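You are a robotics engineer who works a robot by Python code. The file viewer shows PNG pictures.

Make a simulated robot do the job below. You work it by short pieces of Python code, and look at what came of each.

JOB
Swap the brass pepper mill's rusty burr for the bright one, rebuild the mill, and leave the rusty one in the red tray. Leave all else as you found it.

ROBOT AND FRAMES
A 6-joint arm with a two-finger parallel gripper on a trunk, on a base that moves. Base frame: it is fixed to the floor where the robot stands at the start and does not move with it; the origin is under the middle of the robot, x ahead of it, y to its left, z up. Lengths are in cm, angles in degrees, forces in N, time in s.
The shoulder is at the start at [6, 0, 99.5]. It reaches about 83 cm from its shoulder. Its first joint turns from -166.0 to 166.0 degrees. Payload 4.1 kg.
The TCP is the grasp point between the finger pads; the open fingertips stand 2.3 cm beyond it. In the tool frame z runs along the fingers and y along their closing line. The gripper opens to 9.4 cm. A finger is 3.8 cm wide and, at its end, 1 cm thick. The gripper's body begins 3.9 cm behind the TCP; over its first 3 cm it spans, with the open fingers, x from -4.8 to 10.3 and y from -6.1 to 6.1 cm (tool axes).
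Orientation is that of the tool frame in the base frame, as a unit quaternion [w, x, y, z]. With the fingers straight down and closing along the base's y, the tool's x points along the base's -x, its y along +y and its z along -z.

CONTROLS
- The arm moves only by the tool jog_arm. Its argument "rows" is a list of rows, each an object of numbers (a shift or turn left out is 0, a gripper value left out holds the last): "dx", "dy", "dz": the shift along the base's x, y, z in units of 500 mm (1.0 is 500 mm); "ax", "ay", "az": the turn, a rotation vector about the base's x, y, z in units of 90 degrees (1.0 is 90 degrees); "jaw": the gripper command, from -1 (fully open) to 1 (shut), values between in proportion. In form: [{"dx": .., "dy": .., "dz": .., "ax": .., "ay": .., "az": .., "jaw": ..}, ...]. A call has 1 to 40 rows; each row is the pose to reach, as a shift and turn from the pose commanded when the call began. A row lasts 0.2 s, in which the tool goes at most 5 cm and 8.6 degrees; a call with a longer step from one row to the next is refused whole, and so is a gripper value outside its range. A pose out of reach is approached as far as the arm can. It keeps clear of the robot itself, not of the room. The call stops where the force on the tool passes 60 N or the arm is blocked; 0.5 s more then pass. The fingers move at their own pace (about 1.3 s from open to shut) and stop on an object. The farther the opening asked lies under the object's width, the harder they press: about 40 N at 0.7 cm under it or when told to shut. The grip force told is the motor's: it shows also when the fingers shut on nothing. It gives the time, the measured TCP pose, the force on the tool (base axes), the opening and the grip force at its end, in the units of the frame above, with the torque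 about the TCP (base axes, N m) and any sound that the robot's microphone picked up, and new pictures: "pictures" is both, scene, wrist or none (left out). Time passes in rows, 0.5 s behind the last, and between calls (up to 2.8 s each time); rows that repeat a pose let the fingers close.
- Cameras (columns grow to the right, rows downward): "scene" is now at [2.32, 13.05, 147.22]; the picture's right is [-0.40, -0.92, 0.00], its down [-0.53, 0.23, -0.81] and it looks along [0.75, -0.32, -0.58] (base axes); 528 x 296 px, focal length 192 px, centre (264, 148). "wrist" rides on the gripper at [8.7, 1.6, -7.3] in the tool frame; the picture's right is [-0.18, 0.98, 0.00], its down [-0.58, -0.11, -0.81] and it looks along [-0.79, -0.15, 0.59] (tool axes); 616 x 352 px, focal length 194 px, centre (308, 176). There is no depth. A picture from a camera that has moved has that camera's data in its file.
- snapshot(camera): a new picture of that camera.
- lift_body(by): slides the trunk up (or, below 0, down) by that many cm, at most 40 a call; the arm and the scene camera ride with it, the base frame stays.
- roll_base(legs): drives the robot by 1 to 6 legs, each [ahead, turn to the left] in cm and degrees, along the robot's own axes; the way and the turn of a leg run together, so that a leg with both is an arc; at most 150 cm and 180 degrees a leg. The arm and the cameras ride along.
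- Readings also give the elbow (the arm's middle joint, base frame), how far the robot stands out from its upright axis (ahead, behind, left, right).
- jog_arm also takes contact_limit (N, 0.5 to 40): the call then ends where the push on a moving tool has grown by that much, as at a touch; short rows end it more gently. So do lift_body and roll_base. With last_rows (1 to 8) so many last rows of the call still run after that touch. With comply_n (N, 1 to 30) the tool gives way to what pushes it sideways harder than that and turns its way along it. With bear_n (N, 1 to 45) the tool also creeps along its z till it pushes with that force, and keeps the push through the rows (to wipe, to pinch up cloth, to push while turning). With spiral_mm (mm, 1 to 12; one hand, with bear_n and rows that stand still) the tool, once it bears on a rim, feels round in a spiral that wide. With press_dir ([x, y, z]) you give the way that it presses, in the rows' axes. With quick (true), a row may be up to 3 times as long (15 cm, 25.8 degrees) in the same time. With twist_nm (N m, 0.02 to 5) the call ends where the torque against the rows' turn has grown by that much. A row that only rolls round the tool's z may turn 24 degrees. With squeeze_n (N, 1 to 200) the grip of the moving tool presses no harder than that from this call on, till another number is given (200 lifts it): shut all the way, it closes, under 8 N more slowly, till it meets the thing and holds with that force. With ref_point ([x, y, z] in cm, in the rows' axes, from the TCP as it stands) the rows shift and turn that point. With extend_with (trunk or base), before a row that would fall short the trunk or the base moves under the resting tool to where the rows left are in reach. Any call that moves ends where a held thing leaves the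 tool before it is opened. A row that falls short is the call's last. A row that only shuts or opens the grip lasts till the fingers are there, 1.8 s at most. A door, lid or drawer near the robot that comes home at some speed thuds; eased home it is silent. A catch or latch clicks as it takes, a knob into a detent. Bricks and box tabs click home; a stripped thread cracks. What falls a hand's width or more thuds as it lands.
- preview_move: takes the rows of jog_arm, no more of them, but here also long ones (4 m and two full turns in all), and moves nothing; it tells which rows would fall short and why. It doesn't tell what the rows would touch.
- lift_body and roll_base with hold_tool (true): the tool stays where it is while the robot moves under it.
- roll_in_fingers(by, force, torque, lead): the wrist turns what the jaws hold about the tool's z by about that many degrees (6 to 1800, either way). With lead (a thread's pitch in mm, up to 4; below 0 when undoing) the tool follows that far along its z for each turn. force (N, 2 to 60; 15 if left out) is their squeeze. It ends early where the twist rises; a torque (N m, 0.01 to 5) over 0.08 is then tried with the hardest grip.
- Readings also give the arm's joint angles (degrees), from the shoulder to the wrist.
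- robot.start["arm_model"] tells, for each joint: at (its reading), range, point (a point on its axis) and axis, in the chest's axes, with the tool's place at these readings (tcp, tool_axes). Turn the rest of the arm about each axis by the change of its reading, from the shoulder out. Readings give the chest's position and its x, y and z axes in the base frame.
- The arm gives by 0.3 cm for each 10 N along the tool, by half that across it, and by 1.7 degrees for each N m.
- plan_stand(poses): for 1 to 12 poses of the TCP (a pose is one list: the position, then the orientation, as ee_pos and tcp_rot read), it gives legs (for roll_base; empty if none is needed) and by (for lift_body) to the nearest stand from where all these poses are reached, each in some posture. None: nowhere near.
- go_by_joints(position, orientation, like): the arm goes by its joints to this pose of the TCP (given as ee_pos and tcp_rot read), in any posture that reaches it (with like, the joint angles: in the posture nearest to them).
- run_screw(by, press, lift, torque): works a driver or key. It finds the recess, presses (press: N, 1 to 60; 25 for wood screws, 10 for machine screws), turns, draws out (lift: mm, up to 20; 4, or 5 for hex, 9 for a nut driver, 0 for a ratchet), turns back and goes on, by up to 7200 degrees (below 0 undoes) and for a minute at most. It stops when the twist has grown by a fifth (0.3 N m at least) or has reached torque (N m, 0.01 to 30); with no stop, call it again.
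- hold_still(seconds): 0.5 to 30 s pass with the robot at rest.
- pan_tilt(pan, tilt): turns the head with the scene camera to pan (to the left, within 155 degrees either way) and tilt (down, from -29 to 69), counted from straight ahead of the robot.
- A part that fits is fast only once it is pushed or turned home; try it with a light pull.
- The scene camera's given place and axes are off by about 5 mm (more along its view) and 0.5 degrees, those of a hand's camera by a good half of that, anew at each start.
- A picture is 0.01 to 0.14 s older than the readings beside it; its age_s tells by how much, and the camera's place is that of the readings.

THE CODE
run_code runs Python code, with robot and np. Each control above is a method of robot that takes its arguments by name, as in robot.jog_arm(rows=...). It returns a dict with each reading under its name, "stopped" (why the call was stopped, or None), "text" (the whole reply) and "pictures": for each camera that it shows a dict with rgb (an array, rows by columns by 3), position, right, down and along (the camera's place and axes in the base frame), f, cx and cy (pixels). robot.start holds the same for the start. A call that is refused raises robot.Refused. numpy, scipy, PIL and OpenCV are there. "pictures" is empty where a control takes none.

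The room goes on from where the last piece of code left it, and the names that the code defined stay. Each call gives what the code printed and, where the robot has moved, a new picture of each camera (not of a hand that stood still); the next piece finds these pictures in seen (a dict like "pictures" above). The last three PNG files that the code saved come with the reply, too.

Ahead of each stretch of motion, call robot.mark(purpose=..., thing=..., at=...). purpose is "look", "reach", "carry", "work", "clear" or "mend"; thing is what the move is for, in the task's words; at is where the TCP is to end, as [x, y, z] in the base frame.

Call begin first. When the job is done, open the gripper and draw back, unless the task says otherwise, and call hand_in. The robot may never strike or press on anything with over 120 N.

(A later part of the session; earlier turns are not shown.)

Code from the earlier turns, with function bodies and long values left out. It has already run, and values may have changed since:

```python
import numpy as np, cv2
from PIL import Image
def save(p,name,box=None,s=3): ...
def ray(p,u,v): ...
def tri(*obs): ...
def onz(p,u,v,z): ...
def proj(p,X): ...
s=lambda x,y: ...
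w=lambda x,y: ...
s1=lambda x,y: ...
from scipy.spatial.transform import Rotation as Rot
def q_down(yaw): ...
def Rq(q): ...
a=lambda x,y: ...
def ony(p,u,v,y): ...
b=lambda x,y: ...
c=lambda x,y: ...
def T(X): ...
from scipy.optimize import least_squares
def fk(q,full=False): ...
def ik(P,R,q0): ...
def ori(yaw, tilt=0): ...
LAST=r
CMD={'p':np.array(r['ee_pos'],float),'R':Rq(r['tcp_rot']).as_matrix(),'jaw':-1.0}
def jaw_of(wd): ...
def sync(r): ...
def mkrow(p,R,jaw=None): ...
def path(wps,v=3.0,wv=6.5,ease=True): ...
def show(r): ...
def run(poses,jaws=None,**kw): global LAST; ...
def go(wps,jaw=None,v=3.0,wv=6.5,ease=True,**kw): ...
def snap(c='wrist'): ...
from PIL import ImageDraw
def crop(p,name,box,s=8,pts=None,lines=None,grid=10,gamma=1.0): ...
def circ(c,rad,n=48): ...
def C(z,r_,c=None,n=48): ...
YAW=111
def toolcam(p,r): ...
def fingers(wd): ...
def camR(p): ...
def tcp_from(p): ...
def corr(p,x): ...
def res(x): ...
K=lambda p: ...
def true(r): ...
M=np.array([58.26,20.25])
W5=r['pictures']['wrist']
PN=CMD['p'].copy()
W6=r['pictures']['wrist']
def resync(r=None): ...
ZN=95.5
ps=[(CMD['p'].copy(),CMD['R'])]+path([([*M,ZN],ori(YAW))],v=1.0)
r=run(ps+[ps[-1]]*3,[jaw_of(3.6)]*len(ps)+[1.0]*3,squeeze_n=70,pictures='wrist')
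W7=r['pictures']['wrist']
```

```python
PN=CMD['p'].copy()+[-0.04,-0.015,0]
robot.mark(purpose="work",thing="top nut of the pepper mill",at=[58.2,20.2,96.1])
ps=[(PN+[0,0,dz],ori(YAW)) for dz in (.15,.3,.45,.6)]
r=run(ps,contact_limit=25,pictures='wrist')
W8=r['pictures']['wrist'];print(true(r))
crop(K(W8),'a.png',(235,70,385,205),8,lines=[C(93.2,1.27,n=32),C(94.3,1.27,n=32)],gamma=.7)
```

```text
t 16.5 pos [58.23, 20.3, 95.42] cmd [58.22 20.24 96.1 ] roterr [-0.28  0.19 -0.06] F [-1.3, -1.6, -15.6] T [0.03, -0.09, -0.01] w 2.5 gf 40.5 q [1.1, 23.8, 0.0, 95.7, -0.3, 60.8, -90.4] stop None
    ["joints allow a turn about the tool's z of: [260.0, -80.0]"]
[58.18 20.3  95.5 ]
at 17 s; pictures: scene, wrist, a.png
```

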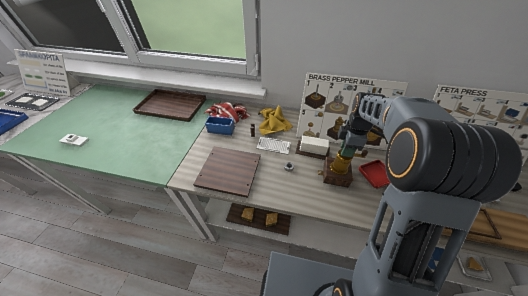

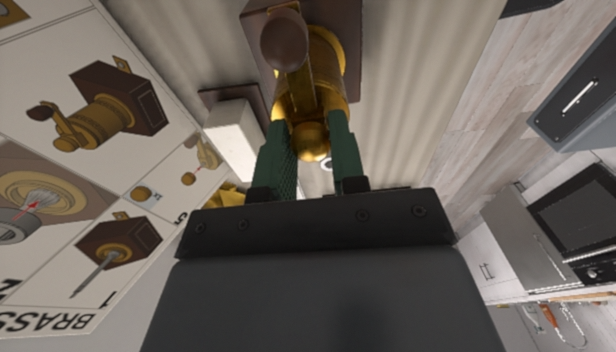

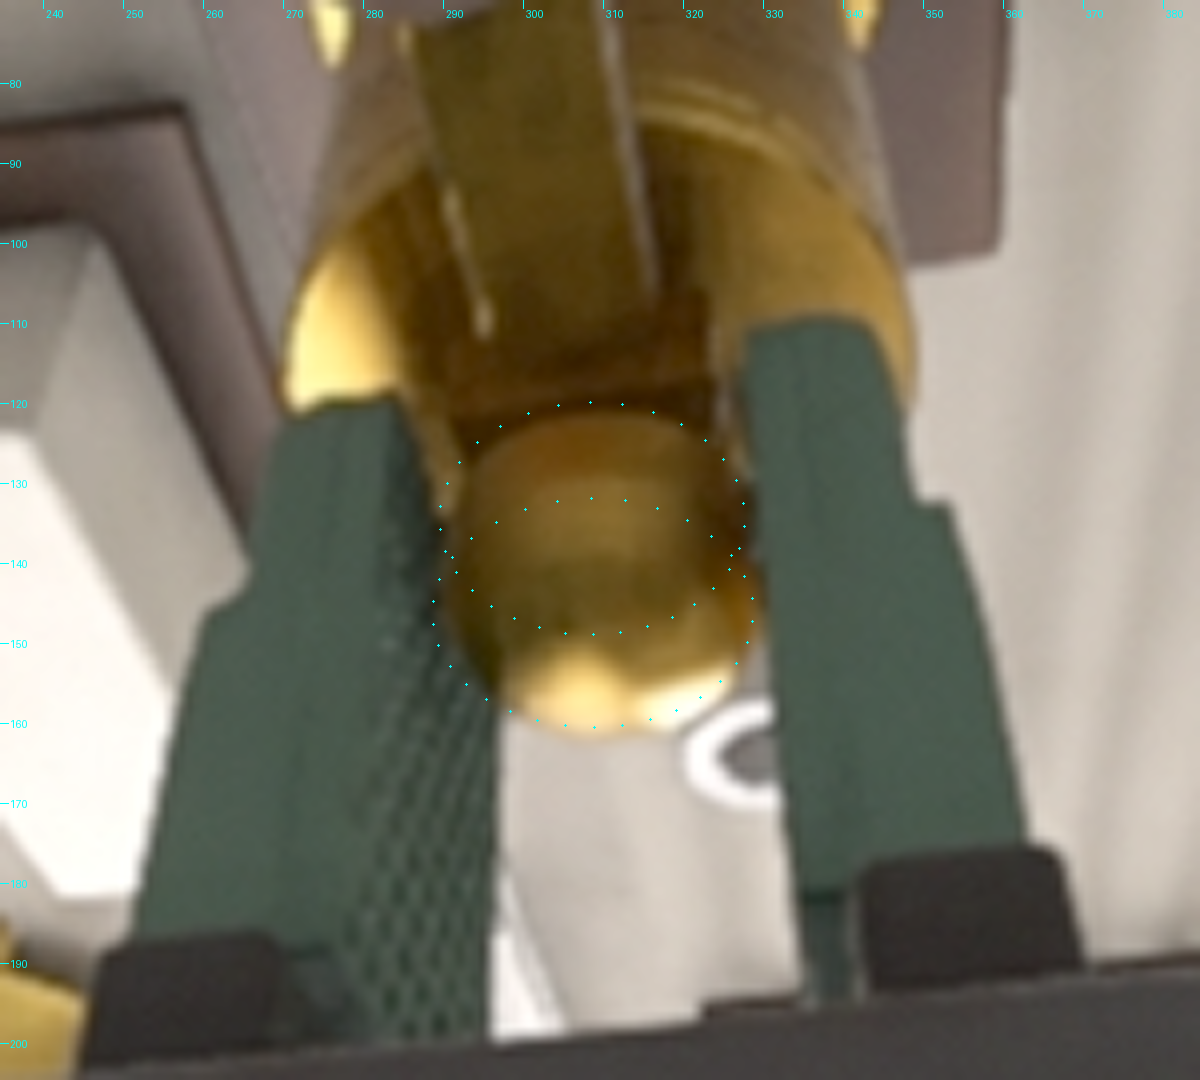

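```python
ps=[(PN+[0,0,.35],ori(YAW+a_)) for a_ in (2,5,9,14,20,26,32,38,44,50)]
r=run(ps,twist_nm=0.6,pictures='wrist')
W9=r['pictures']['wrist'];print(true(r))
crop(K(W9),'a.png',(215,30,405,205),7,gamma=.7)
```

```text
t 18.9 pos [58.13, 20.09, 95.46] cmd [58.22 20.24 95.85] roterr [-0.43  0.19 -0.23] F [-7.7, -5.3, -9.2] T [-0.1, 0.06, -0.06] w 2.5 gf 40.2 q [1.2, 23.7, 0.0, 95.9, -0.4, 60.7, -140.1] stop None
    ["joints allow a turn about the tool's z of: [310.0, -30.0]"]
[58.18 20.18 95.56]
at 19 s; pictures: scene, wrist, a.png
```

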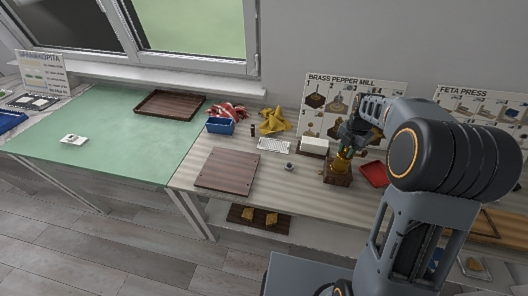

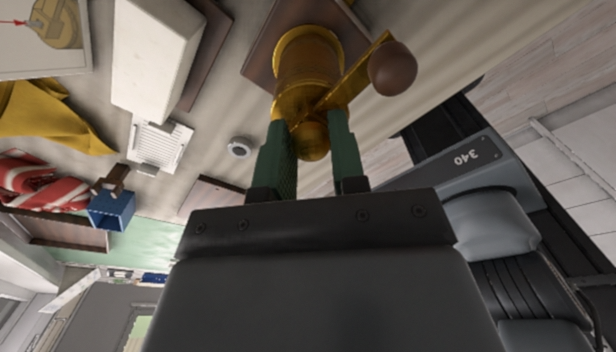

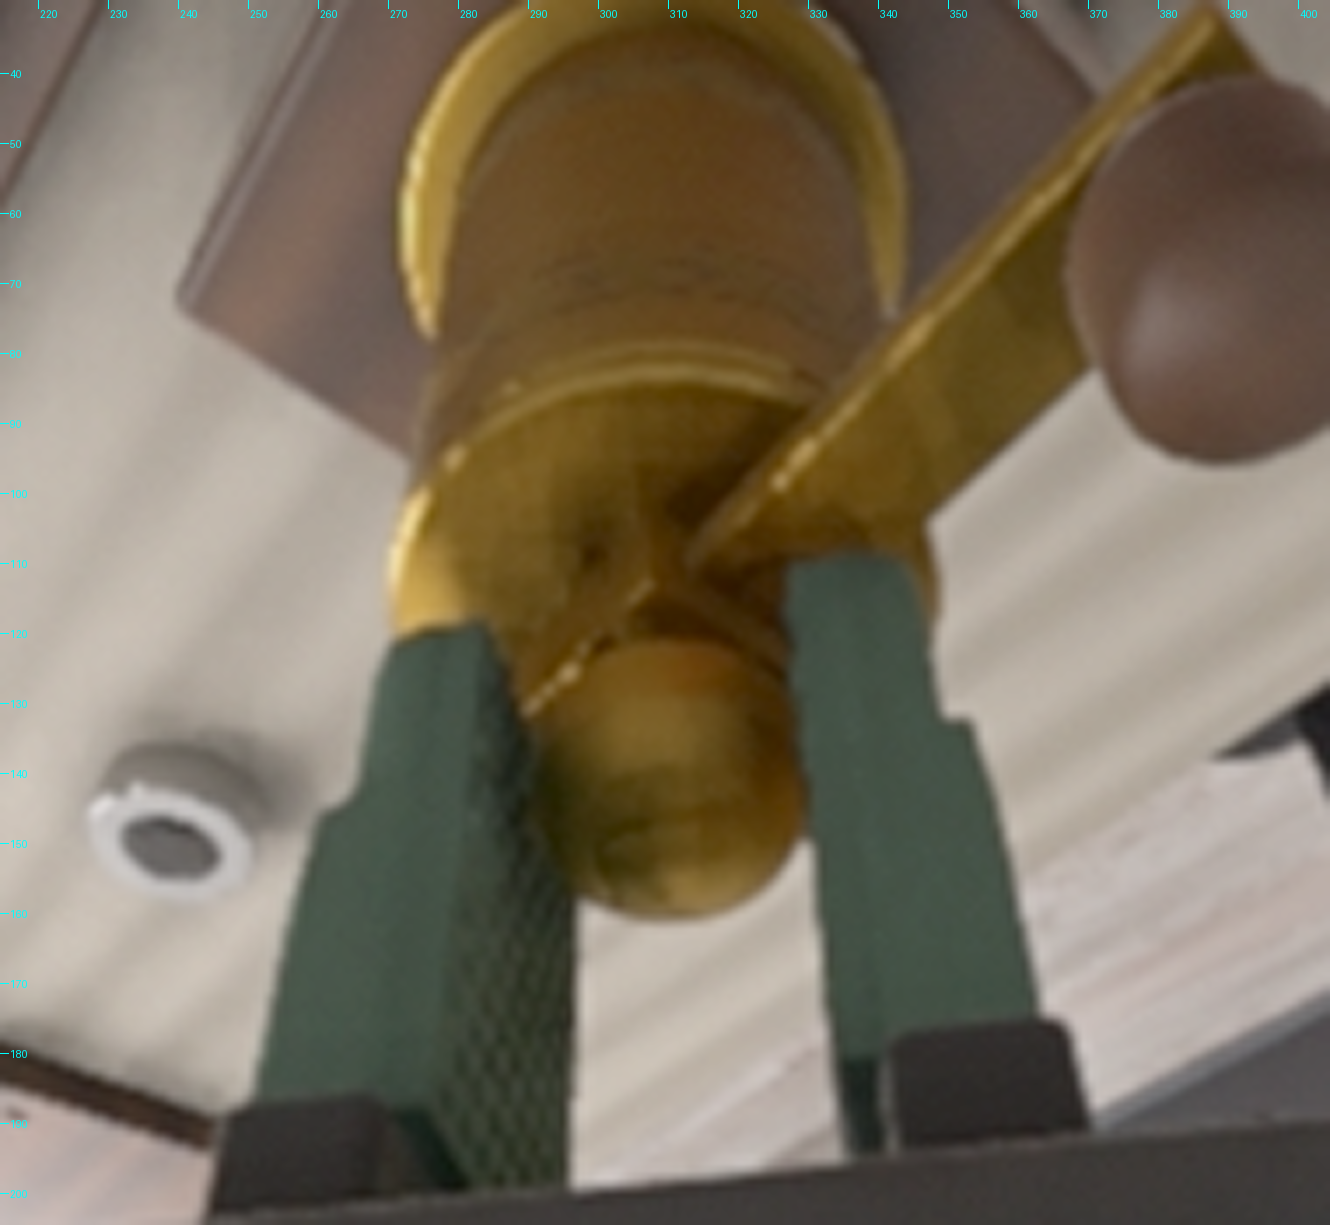

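```python
PN2=PN+[-0.11,-0.08,0]
ps=[(PN2+[0,0,dz],ori(YAW+50)) for dz in (.45,.6,.75,.9)]
r=run(ps,contact_limit=25,pictures='wrist')
W10=r['pictures']['wrist'];print(true(r))
crop(K(W10),'a.png',(215,30,405,205),7,gamma=.7)
```

```text
t 19.8 pos [58.13, 20.09, 95.46] cmd [58.11 20.16 96.4 ] roterr [-0.41  0.3  -0.11] F [-4.5, -3.6, -19.9] T [0.05, 0.06, -0.03] w 2.5 gf 39.9 q [1.2, 23.5, 0.0, 96.1, -0.3, 60.9, -140.3] stop None
    ["joints allow a turn about the tool's z of: [310.0, -30.0]"]
[58.05 20.07 95.5 ]
at 20 s; pictures: scene, wrist, a.png
```

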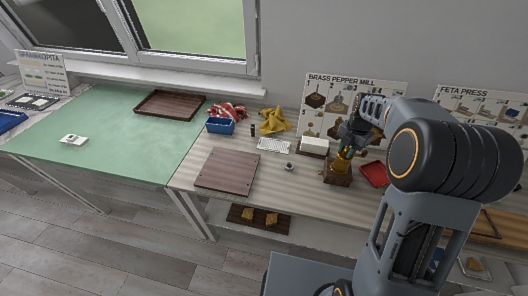

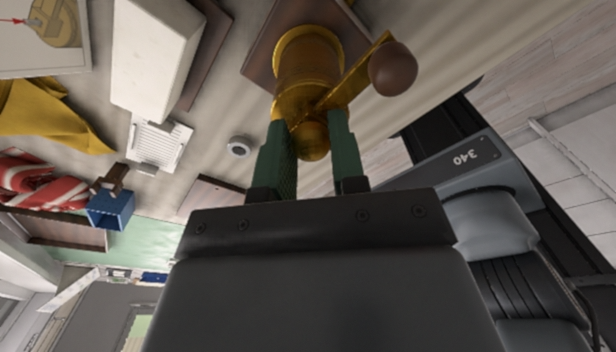

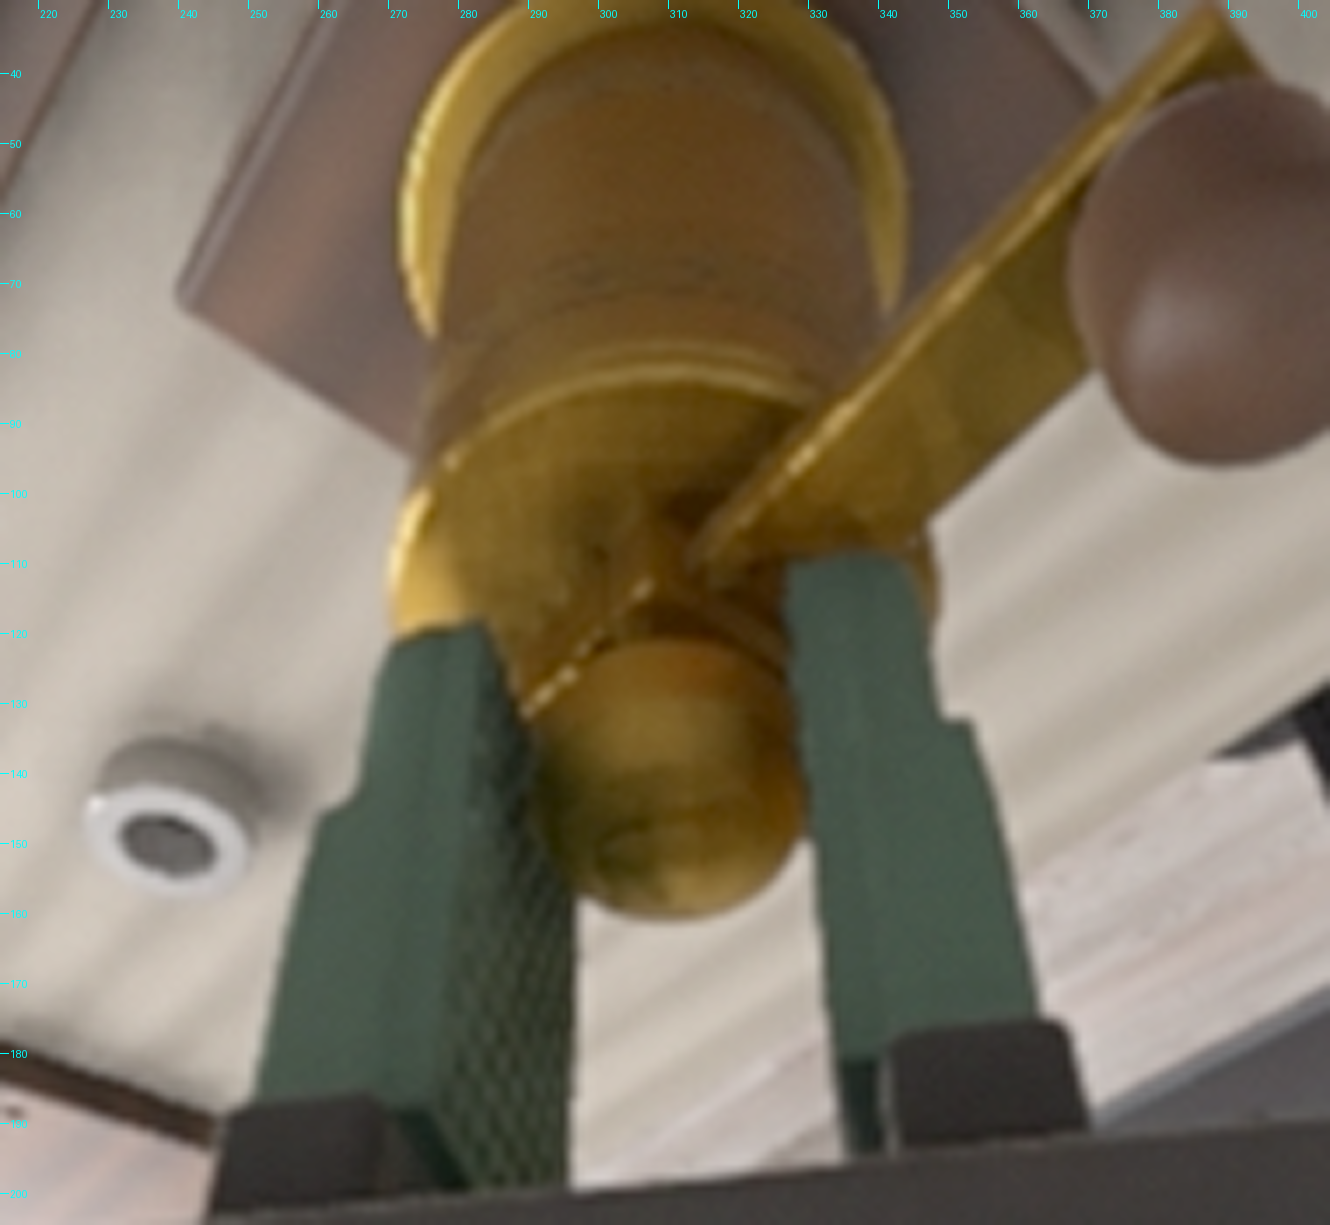

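```python
PN3=PN2+[-0.03,-0.03,0.05]
r=run([(PN3+[0,0,.4],ori(YAW+50)),(PN3,ori(YAW+50))])
r=robot.roll_in_fingers(by=-360,force=30,lead=-1.5);LAST=r
print(r['text'])
W11=snap();print(tcp_from(W11)[0])
crop(K(W11),'a.png',(215,30,405,205),7,lines=[C(93.2,1.27,n=32),C(94.3,1.27,n=32),C(91.45,2.75)],gamma=.7)
```

```text
t 20.5 pos [58.13, 20.08, 95.46] cmd [58.08 20.12 95.55] roterr [-0.43  0.19 -0.11] F [-5.0, -3.6, -3.4] T [-0.09, 0.18, -0.01] w 2.5 gf 40.4 q [1.2, 23.7, 0.0, 96.0, -0.3, 60.7, -140.3] stop None
    ["joints allow a turn about the tool's z of: [310.0, -30.0]"]
time_s: 50.7
ee_pos: [58.32, 20.04, 95.62]
tcp_rot: [0.0, 0.986, -0.166, 0.0]
wrist_force: [0.2, -0.2, -0.2]
mean force: [-0.05, -0.22, 0.12]
ft_torque: [0.03, 0.01, -0.02]
grip_width: 3.94
grip_force: 0.1
joint angles: [1.5, 23.6, 0.0, 95.8, 0.0, 60.6, -140.7]
elbow: [28.93, 9.39, 126.75]
trunk travel left (down, up): [-42.5, 16.5]
robot x, y, heading: [8.82, 1.62, 21.8]
stands out: [61.0, 26.1, 29.3, 26.8]
chest position: [8.73, 1.67, 99.45]
chest axes: [[0.9293, 0.3693, 0.0], [-0.3693, 0.9293, -0.0001], [0.0, 0.0001, 1.0]]
head pan, tilt: [12.0, 48.0]
fingers rolled: -360.0
strokes: 3
[58.32 20.   95.66]
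at 51 s; pictures: scene, wrist, a.png
```

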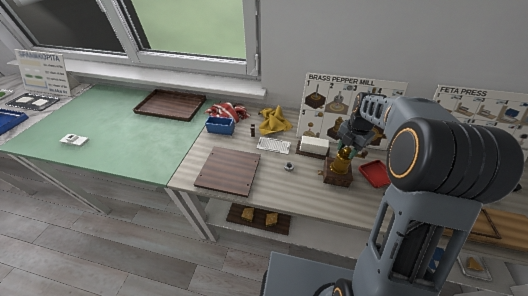

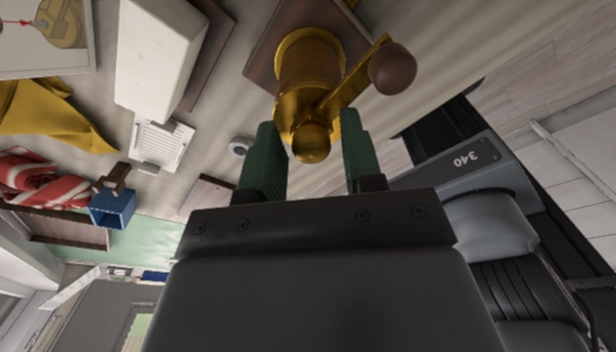

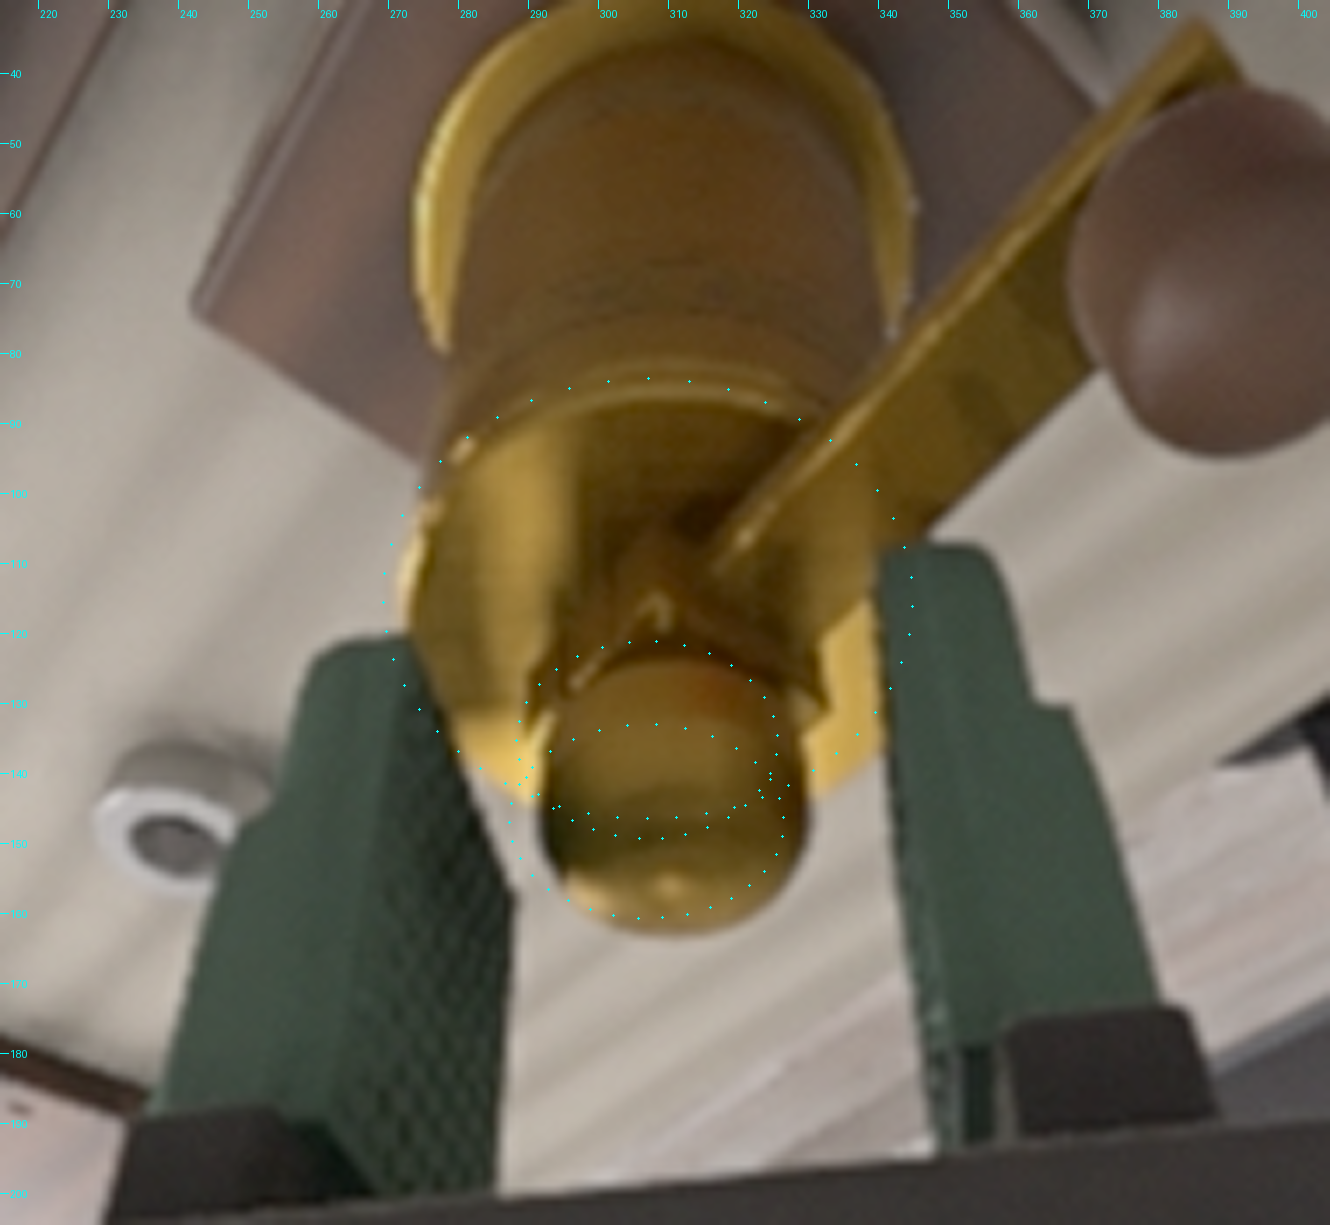

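```python
def avg(n=6,c='wrist'):
    ps=[snap(c) for _ in range(n)];o=dict(ps[0]);o['rgb']=np.mean([p['rgb'].astype(float) for p in ps],0).round().astype(np.uint8);return o
W11=avg()
def g(p): return p['rgb'].astype(np.float32).mean(2)
from scipy.ndimage import map_coordinates
def shift(A,B,box):
    x0,y0,x1,y1=box;yy,xx=np.mgrid[y0:y1,x0:x1].astype(float)
    hp=lambda I:cv2.GaussianBlur(I,(0,0),.7)-cv2.GaussianBlur(I,(0,0),2.5)
    A=hp(A);B=hp(B);a_=A[y0:y1,x0:x1];best=(-2,)
    for dx in np.arange(-4,4.01,.1):
        for dy in np.arange(-5,5.01,.1):
            b_=map_coordinates(B,[yy+dy,xx+dx],order=1);c_=np.corrcoef(a_.ravel(),b_.ravel())[0,1]
            if c_>best[0]:best=(c_,dx,dy)
    return np.round(best,2)
for n,bx in dict(plate=(272,26,342,60),rim=(290,76,326,90),arm=(320,80,345,104),hub=(298,106,316,118),nutlow=(298,118,322,127),nutfar=(300,152,326,165),knob=(365,70,415,100)).items(): print(n,shift(g(W10),g(W11),bx))
A=cv2.resize(W10['rgb'][95:170,280:340],None,fx=12,fy=12,interpolation=cv2.INTER_CUBIC);B=cv2.resize(W11['rgb'][97:172,281:341],None,fx=12,fy=12,interpolation=cv2.INTER_CUBIC)
Image.fromarray((255*(np.hstack([A,B])/255.*1.8).clip(0,1)**.8).astype(np.uint8)).save('a.png')
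```

```text
plate [0.96 1.6  2.7 ]
rim [0.92 1.5  2.6 ]
arm [0.89 0.3  2.  ]
hub [0.74 2.5  3.1 ]
nutlow [0.9 1.  2.9]
nutfar [0.85 0.6  2.2 ]
knob [ 0.89  0.4  -1.2 ]
at 51 s; pictures: a.png
```

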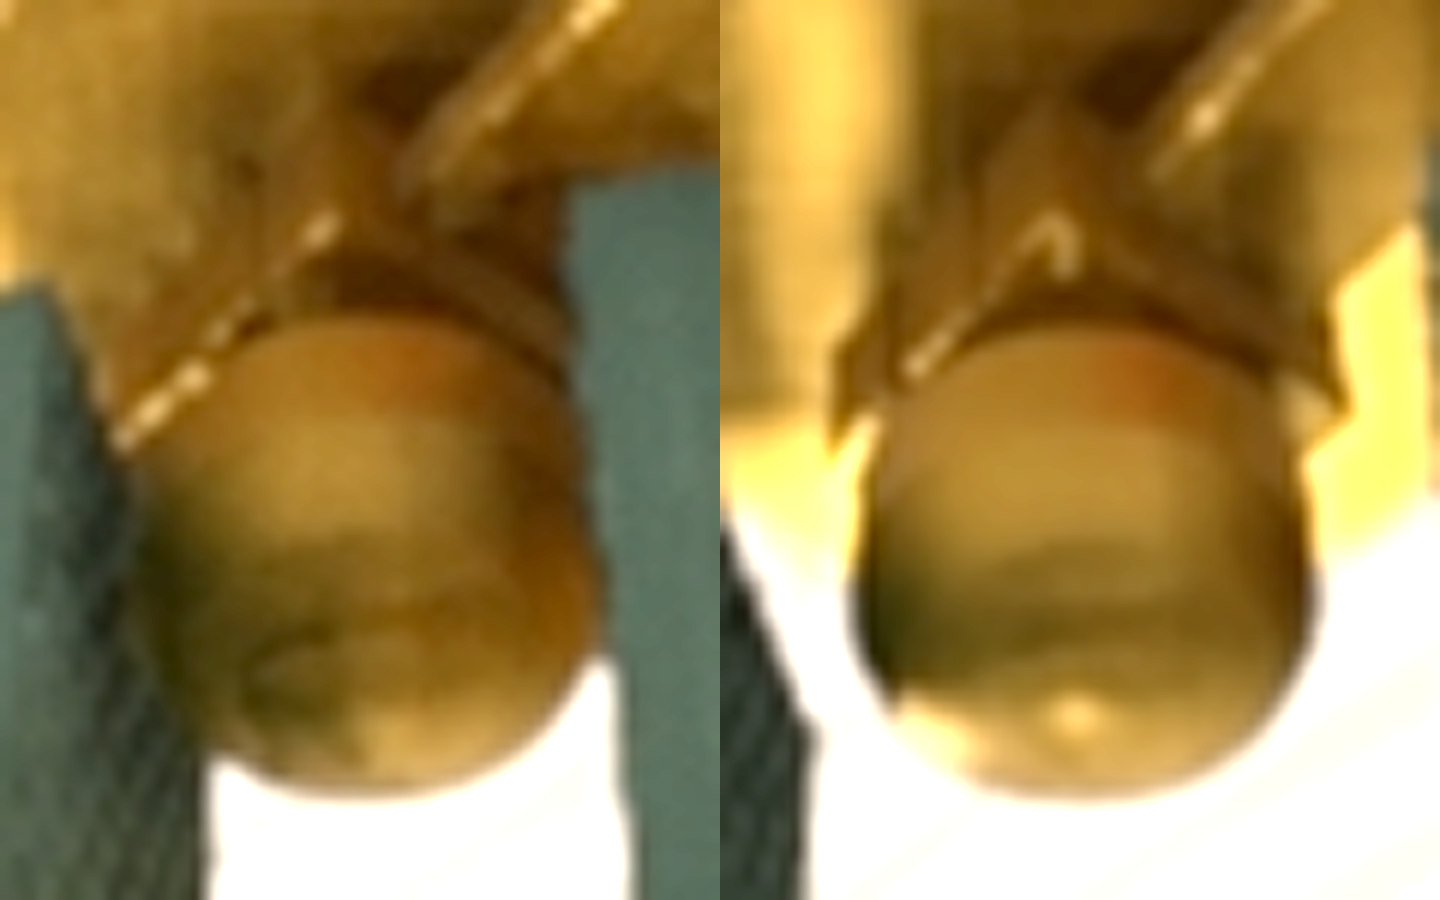

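```python
def lk(A,B,pts,win=11):
    a8=cv2.cvtColor(A['rgb'],cv2.COLOR_RGB2GRAY);b8=cv2.cvtColor(B['rgb'],cv2.COLOR_RGB2GRAY)
    b8=np.clip(b8.astype(float)*np.median(a8[:100])/np.median(b8[:100]),0,255).astype(np.uint8)
    p1,s_,e=cv2.calcOpticalFlowPyrLK(a8,b8,np.float32(pts).reshape(-1,1,2),None,winSize=(win,win),maxLevel=1);return p1.reshape(-1,2),s_.ravel()
A=K(W10);a8=cv2.cvtColor(A['rgb'],cv2.COLOR_RGB2GRAY)
mask=np.zeros_like(a8);mask[:230,:170]=255;mask[:170,:235]=255;mask[:330,470:]=255
pts=cv2.goodFeaturesToTrack(a8,150,.02,6,mask=mask).reshape(-1,2);p1,s_=lk(W10,W11,pts)
P3=[np.array(onz(A,u,v,80.0)) if u<300 else (lambda o,d:o+d*60)(*ray(A,u,v)) for u,v in pts]
# near features with known depth
near=[((307,28.5),83.3,(1.6,2.7)),((308,83),91.45,(1.5,2.6))]
def cam2(x):
    o=dict(A);o['position']=A['position']+x[:3];o['right'],o['down'],o['along']=(camR(A)@Rot.from_rotvec(np.radians(x[3:])).as_matrix()).T;return o
print('corner',shift(g(W10),g(W11),(234,66,248,80)))
cs=shift(g(W10),g(W11),(234,66,248,80))
near.append(((240,73),83.18,cs[1:]))
def res(x):
    B=cam2(x);out=[(proj(B,P)-proj(A,P))-(q-p0) for P,q,p0 in zip(P3,p1,pts)]
    for (u,v),z,d in near:
        P=onz(A,u,v,z);out.append(3*((proj(B,P)-proj(A,P))-np.array(d)))
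    return np.ravel(out)
o=least_squares(res,np.zeros(6),loss='soft_l1',f_scale=.3);print(o.x.round(3),np.median(abs(o.fun)),o.fun[-6:].round(2))
B=cam2(o.x)
for n,(u,v,z) in dict(nutlow=(310,121,93.25),nutfar=(310,161,94.3),knob=(390,69,93.86)).items():
    P=onz(A,u,v,z);print(n,'static',(proj(B,P)-proj(A,P)).round(2),'per mm',(proj(B,P+[0,0,.1])-proj(B,P)).round(2))
for p in (W9,W10,W11):
    G=g(p);pr=G[150:170,307:313].mean(1);mid=(pr[-3:].mean()+pr[8:10].mean())/2;i=np.argmax(pr[9:]>mid)+9;print('far edge',150+i-1+(mid-pr[i-1])/(pr[i]-pr[i-1]),pr.round(0))
    pr=G[114:128,307:313].mean(1);print(pr.round(0))
```

```text
corner [0.99 2.1  1.5 ]
[ 0.163 -0.109  0.075  0.048 -0.225 -0.411] 0.18108161044047222 [ 0.13 -0.07 -0.97  0.08  0.19 -0.13]
nutlow static [0.88 1.96] per mm [0.01 1.04]
nutfar static [0.62 1.17] per mm [0.01 1.1 ]
knob static [-0.54  4.15] per mm [0.53 1.07]
far edge 161.21744784712791 [ 35.  34.  35.  39.  45.  53.  55.  56.  60.  65.  69. 102. 152. 168.
 168. 166. 166. 165. 164. 161.]
[27. 22. 18. 16. 16. 16. 18. 29. 40. 43. 43. 44. 45. 46.]
far edge 161.1882215589285 [ 37.  36.  36.  40.  47.  54.  56.  58.  62.  68.  73. 107. 158. 174.
 174. 172. 171. 169. 168. 165.]
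[30. 24. 18. 16. 16. 16. 19. 30. 42. 43. 44. 45. 46. 46.]
far edge 163.28656461834908 [ 34.  42.  45.  46.  54.  74.  90.  89.  80.  77.  78.  82.  86. 110.
 154. 170. 170. 168. 167. 165.]
[33. 42. 47. 43. 38. 33. 24. 19. 19. 22. 34. 46. 49. 49.]
at 51 s; pictures: none, as the robot has not moved
```

```python
robot.mark(purpose="work",thing="top nut of the pepper mill",at=[58.3,20.1,96.2])
r=robot.roll_in_fingers(by=-1440,force=30,lead=-1.0);LAST=r
print(r['text'])
W12=avg(3);print(tcp_from(W12)[0])
crop(K(W12),'a.png',(215,30,405,205),7,gamma=.7)
```

```text
time_s: 128.8
ee_pos: [58.29, 20.11, 95.93]
tcp_rot: [-0.004, -0.122, 0.993, -0.002]
wrist_force: [0.4, -0.4, -0.1]
mean force: [-0.01, 0.06, -0.16]
ft_torque: [-0.01, 0.0, 0.02]
grip_width: 3.98
grip_force: 0.0
joint angles: [1.5, 23.6, 0.0, 95.2, 0.0, 61.7, 6.2]
elbow: [28.93, 9.39, 126.75]
trunk travel left (down, up): [-42.5, 16.5]
robot x, y, heading: [8.82, 1.62, 21.8]
stands out: [58.0, 26.1, 29.3, 26.8]
chest position: [8.73, 1.67, 99.45]
chest axes: [[0.9293, 0.3693, 0.0], [-0.3693, 0.9293, -0.0001], [0.0, 0.0001, 1.0]]
head pan, tilt: [12.0, 48.0]
fingers rolled: -813.0
strokes: 7
[58.21 20.16 95.89]
at 129 s; pictures: scene, wrist, a.png
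```

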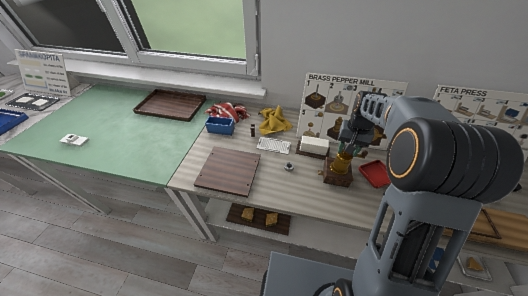

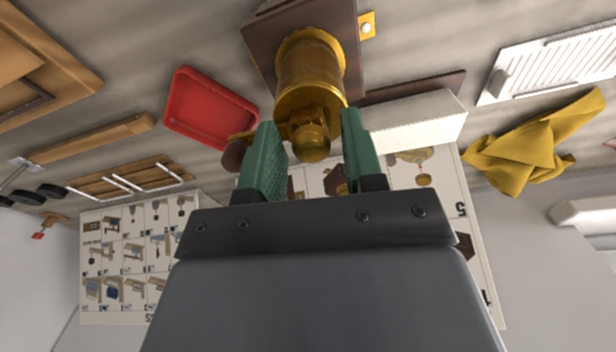

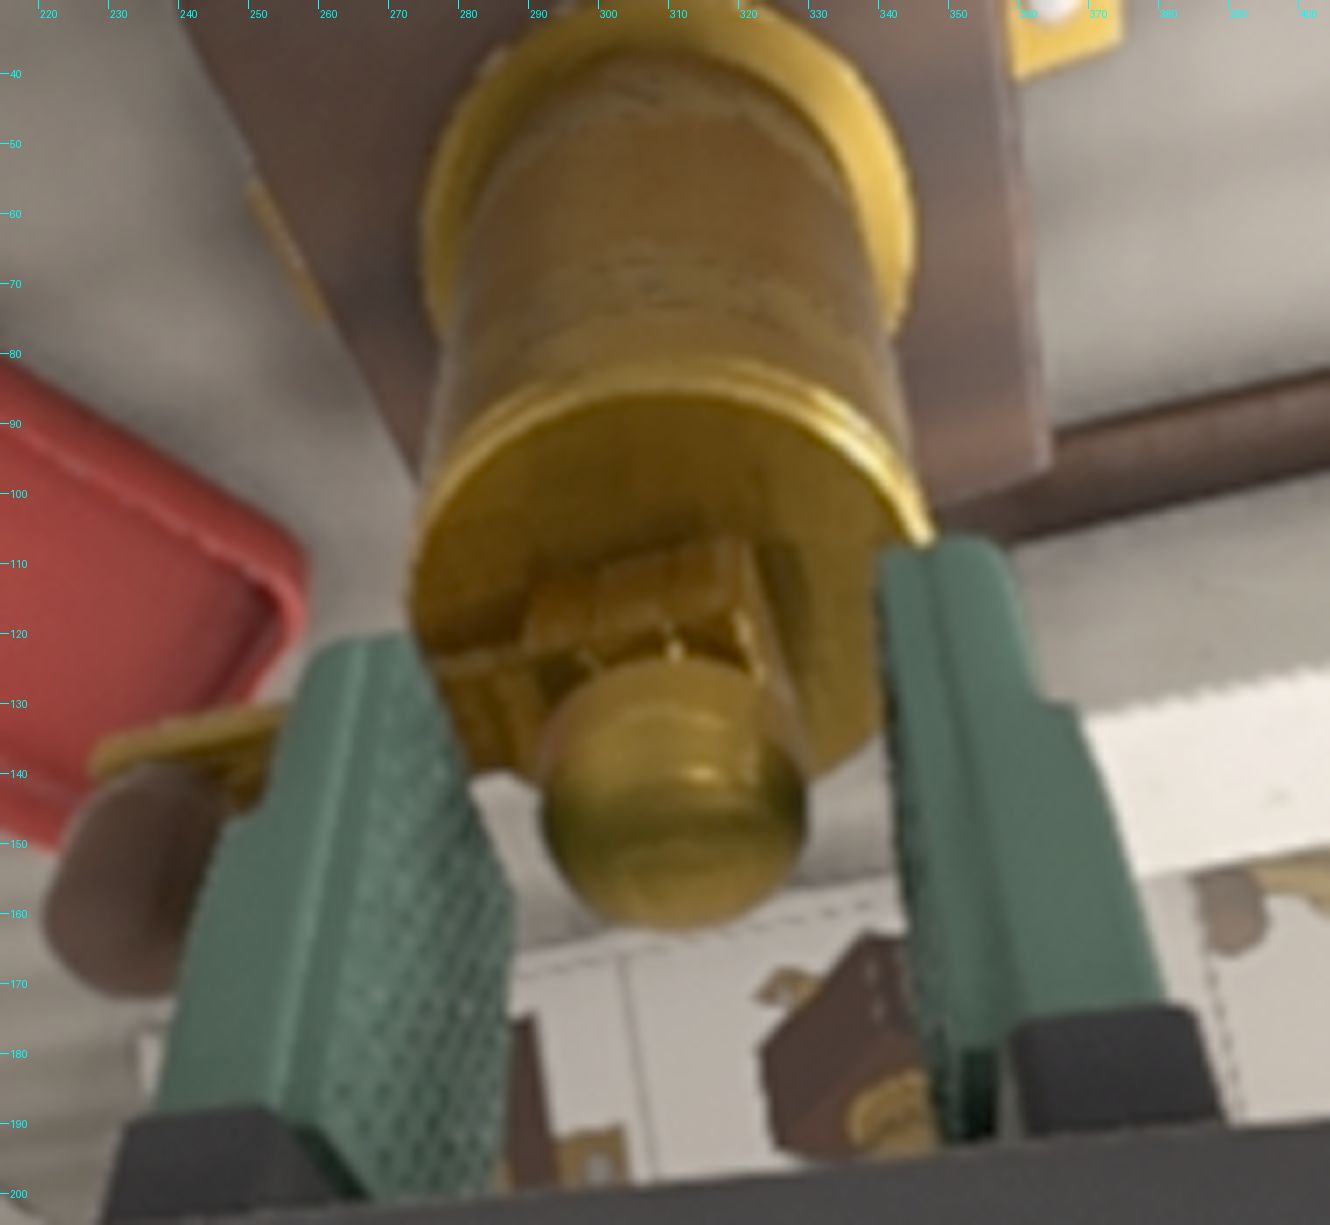

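```python
print(r['stopped'],[k for k in r.keys()])
def strip(p,zs,rad=0.0,half=2.0,s=60):
    """picture resampled on the upright plane through the mill's axis, moved rad toward the camera"""
    p=K(p);d=np.array(p['position'][:2])-M;d/=np.linalg.norm(d);e=np.array([-d[1],d[0]])
    ys=np.arange(-half,half,1/s);Z=np.arange(zs[1],zs[0],-1/s)
    P=np.zeros((len(Z),len(ys),3));P[...,:2]=M+d*rad+ys[None,:,None]*e;P[...,2]=Z[:,None]
    D=P-p['position'];z=D@p['along'];u=p['cx']+p['f']*(D@p['right'])/z;v=p['cy']+p['f']*(D@p['down'])/z
    return cv2.remap(p['rgb'],u.astype(np.float32),v.astype(np.float32),cv2.INTER_CUBIC)
ims=[strip(p,(88,97.5),1.25,1.6,100) for p in (W5,W7,W10,W11,W12)]
I=(255*(np.hstack(ims)/255.*1.6).clip(0,1)**.8).astype(np.uint8);I=Image.fromarray(I);D=ImageDraw.Draw(I)
for z in np.arange(88.5,97.5,.5):
    y=(97.5-z)*100
    for x in range(0,1600,320): D.line([(x,y),(x+14,y)],fill=(0,255,255));D.line([(x+157,y),(x+163,y)],fill=(0,255,255))
    D.text((16,y-5),str(z),fill=(0,255,255))
I.save('a.png')
```

```text
None ['stopped', 'text', 'time_s', 'ee_pos', 'tcp_rot', 'wrist_force', 'mean force', 'ft_torque', 'grip_width', 'grip_force', 'joint angles', 'elbow', 'trunk travel left (down, up)', 'robot x, y, heading', 'stands out', 'chest position', 'chest axes', 'head pan, tilt', 'fingers rolled', 'strokes', 'pictures']
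at 129 s; pictures: a.png
```

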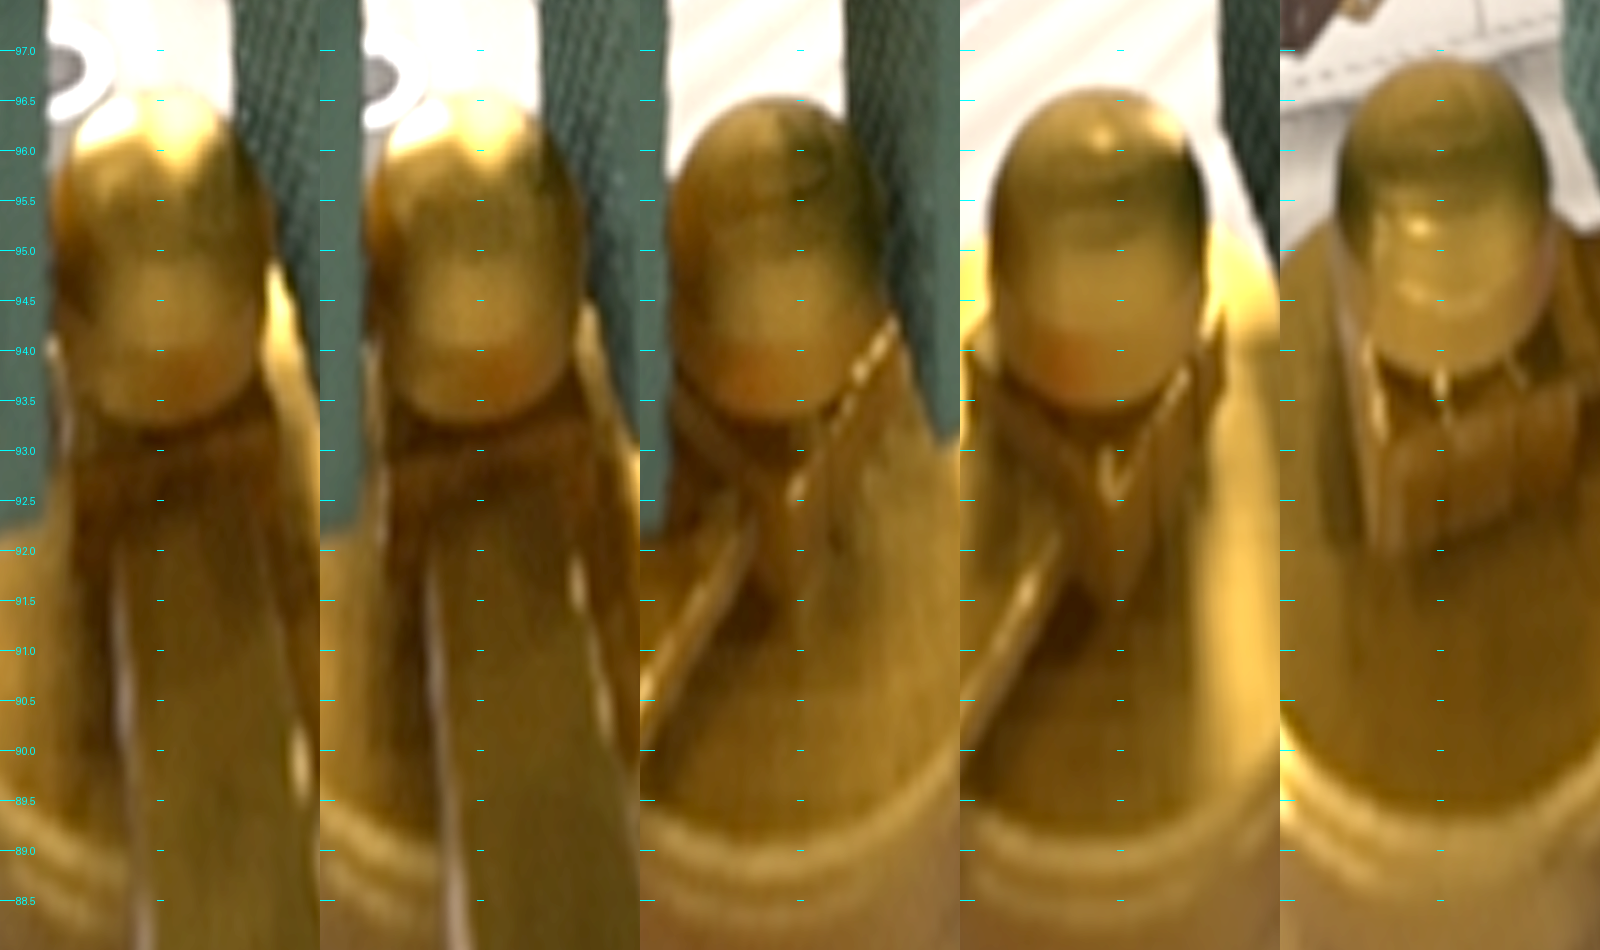

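```python
r=robot.roll_in_fingers(by=-1080,force=30,lead=-1.0);LAST=r
print(r['text'])
W13=avg(3);print(tcp_from(W13)[0])
crop(K(W13),'a.png',(215,30,405,205),7,gamma=.7)
def strips(ps,name='b.png',z0=88,z1=98):
    ims=[strip(p,(z0,z1),1.25,1.6,100) for p in ps]
    I=(255*(np.hstack(ims)/255.*1.6).clip(0,1)**.8).astype(np.uint8);I=Image.fromarray(I);D=ImageDraw.Draw(I)
    for z in np.arange(z0+.5,z1,.5):
        y=(z1-z)*100
        for x in range(0,320*len(ps),320): D.line([(x,y),(x+14,y)],fill=(0,255,255));D.line([(x+157,y),(x+163,y)],fill=(0,255,255))
        D.text((16,y-5),str(z),fill=(0,255,255))
    I.save(name)
strips([W10,W11,W12,W13])
```

```text
time_s: 195.3
ee_pos: [58.25, 20.04, 95.84]
tcp_rot: [-0.009, -0.071, 0.997, 0.001]
wrist_force: [0.3, 0.4, -0.4]
mean force: [0.05, 0.06, 0.13]
ft_torque: [0.0, 0.0, -0.03]
grip_width: 3.91
grip_force: 0.0
joint angles: [1.7, 23.7, 0.0, 94.8, 0.4, 62.4, 11.8]
elbow: [29.05, 9.36, 126.69]
trunk travel left (down, up): [-42.5, 16.5]
robot x, y, heading: [8.82, 1.62, 21.8]
stands out: [58.1, 26.1, 29.3, 26.8]
chest position: [8.73, 1.67, 99.45]
chest axes: [[0.9293, 0.3693, 0.0], [-0.3693, 0.9293, -0.0001], [0.0, 0.0001, 1.0]]
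head pan, tilt: [12.0, 48.0]
fingers rolled: -593.0
strokes: 8
[58.29 20.19 96.08]
at 195 s; pictures: scene, wrist, a.png, b.png
```

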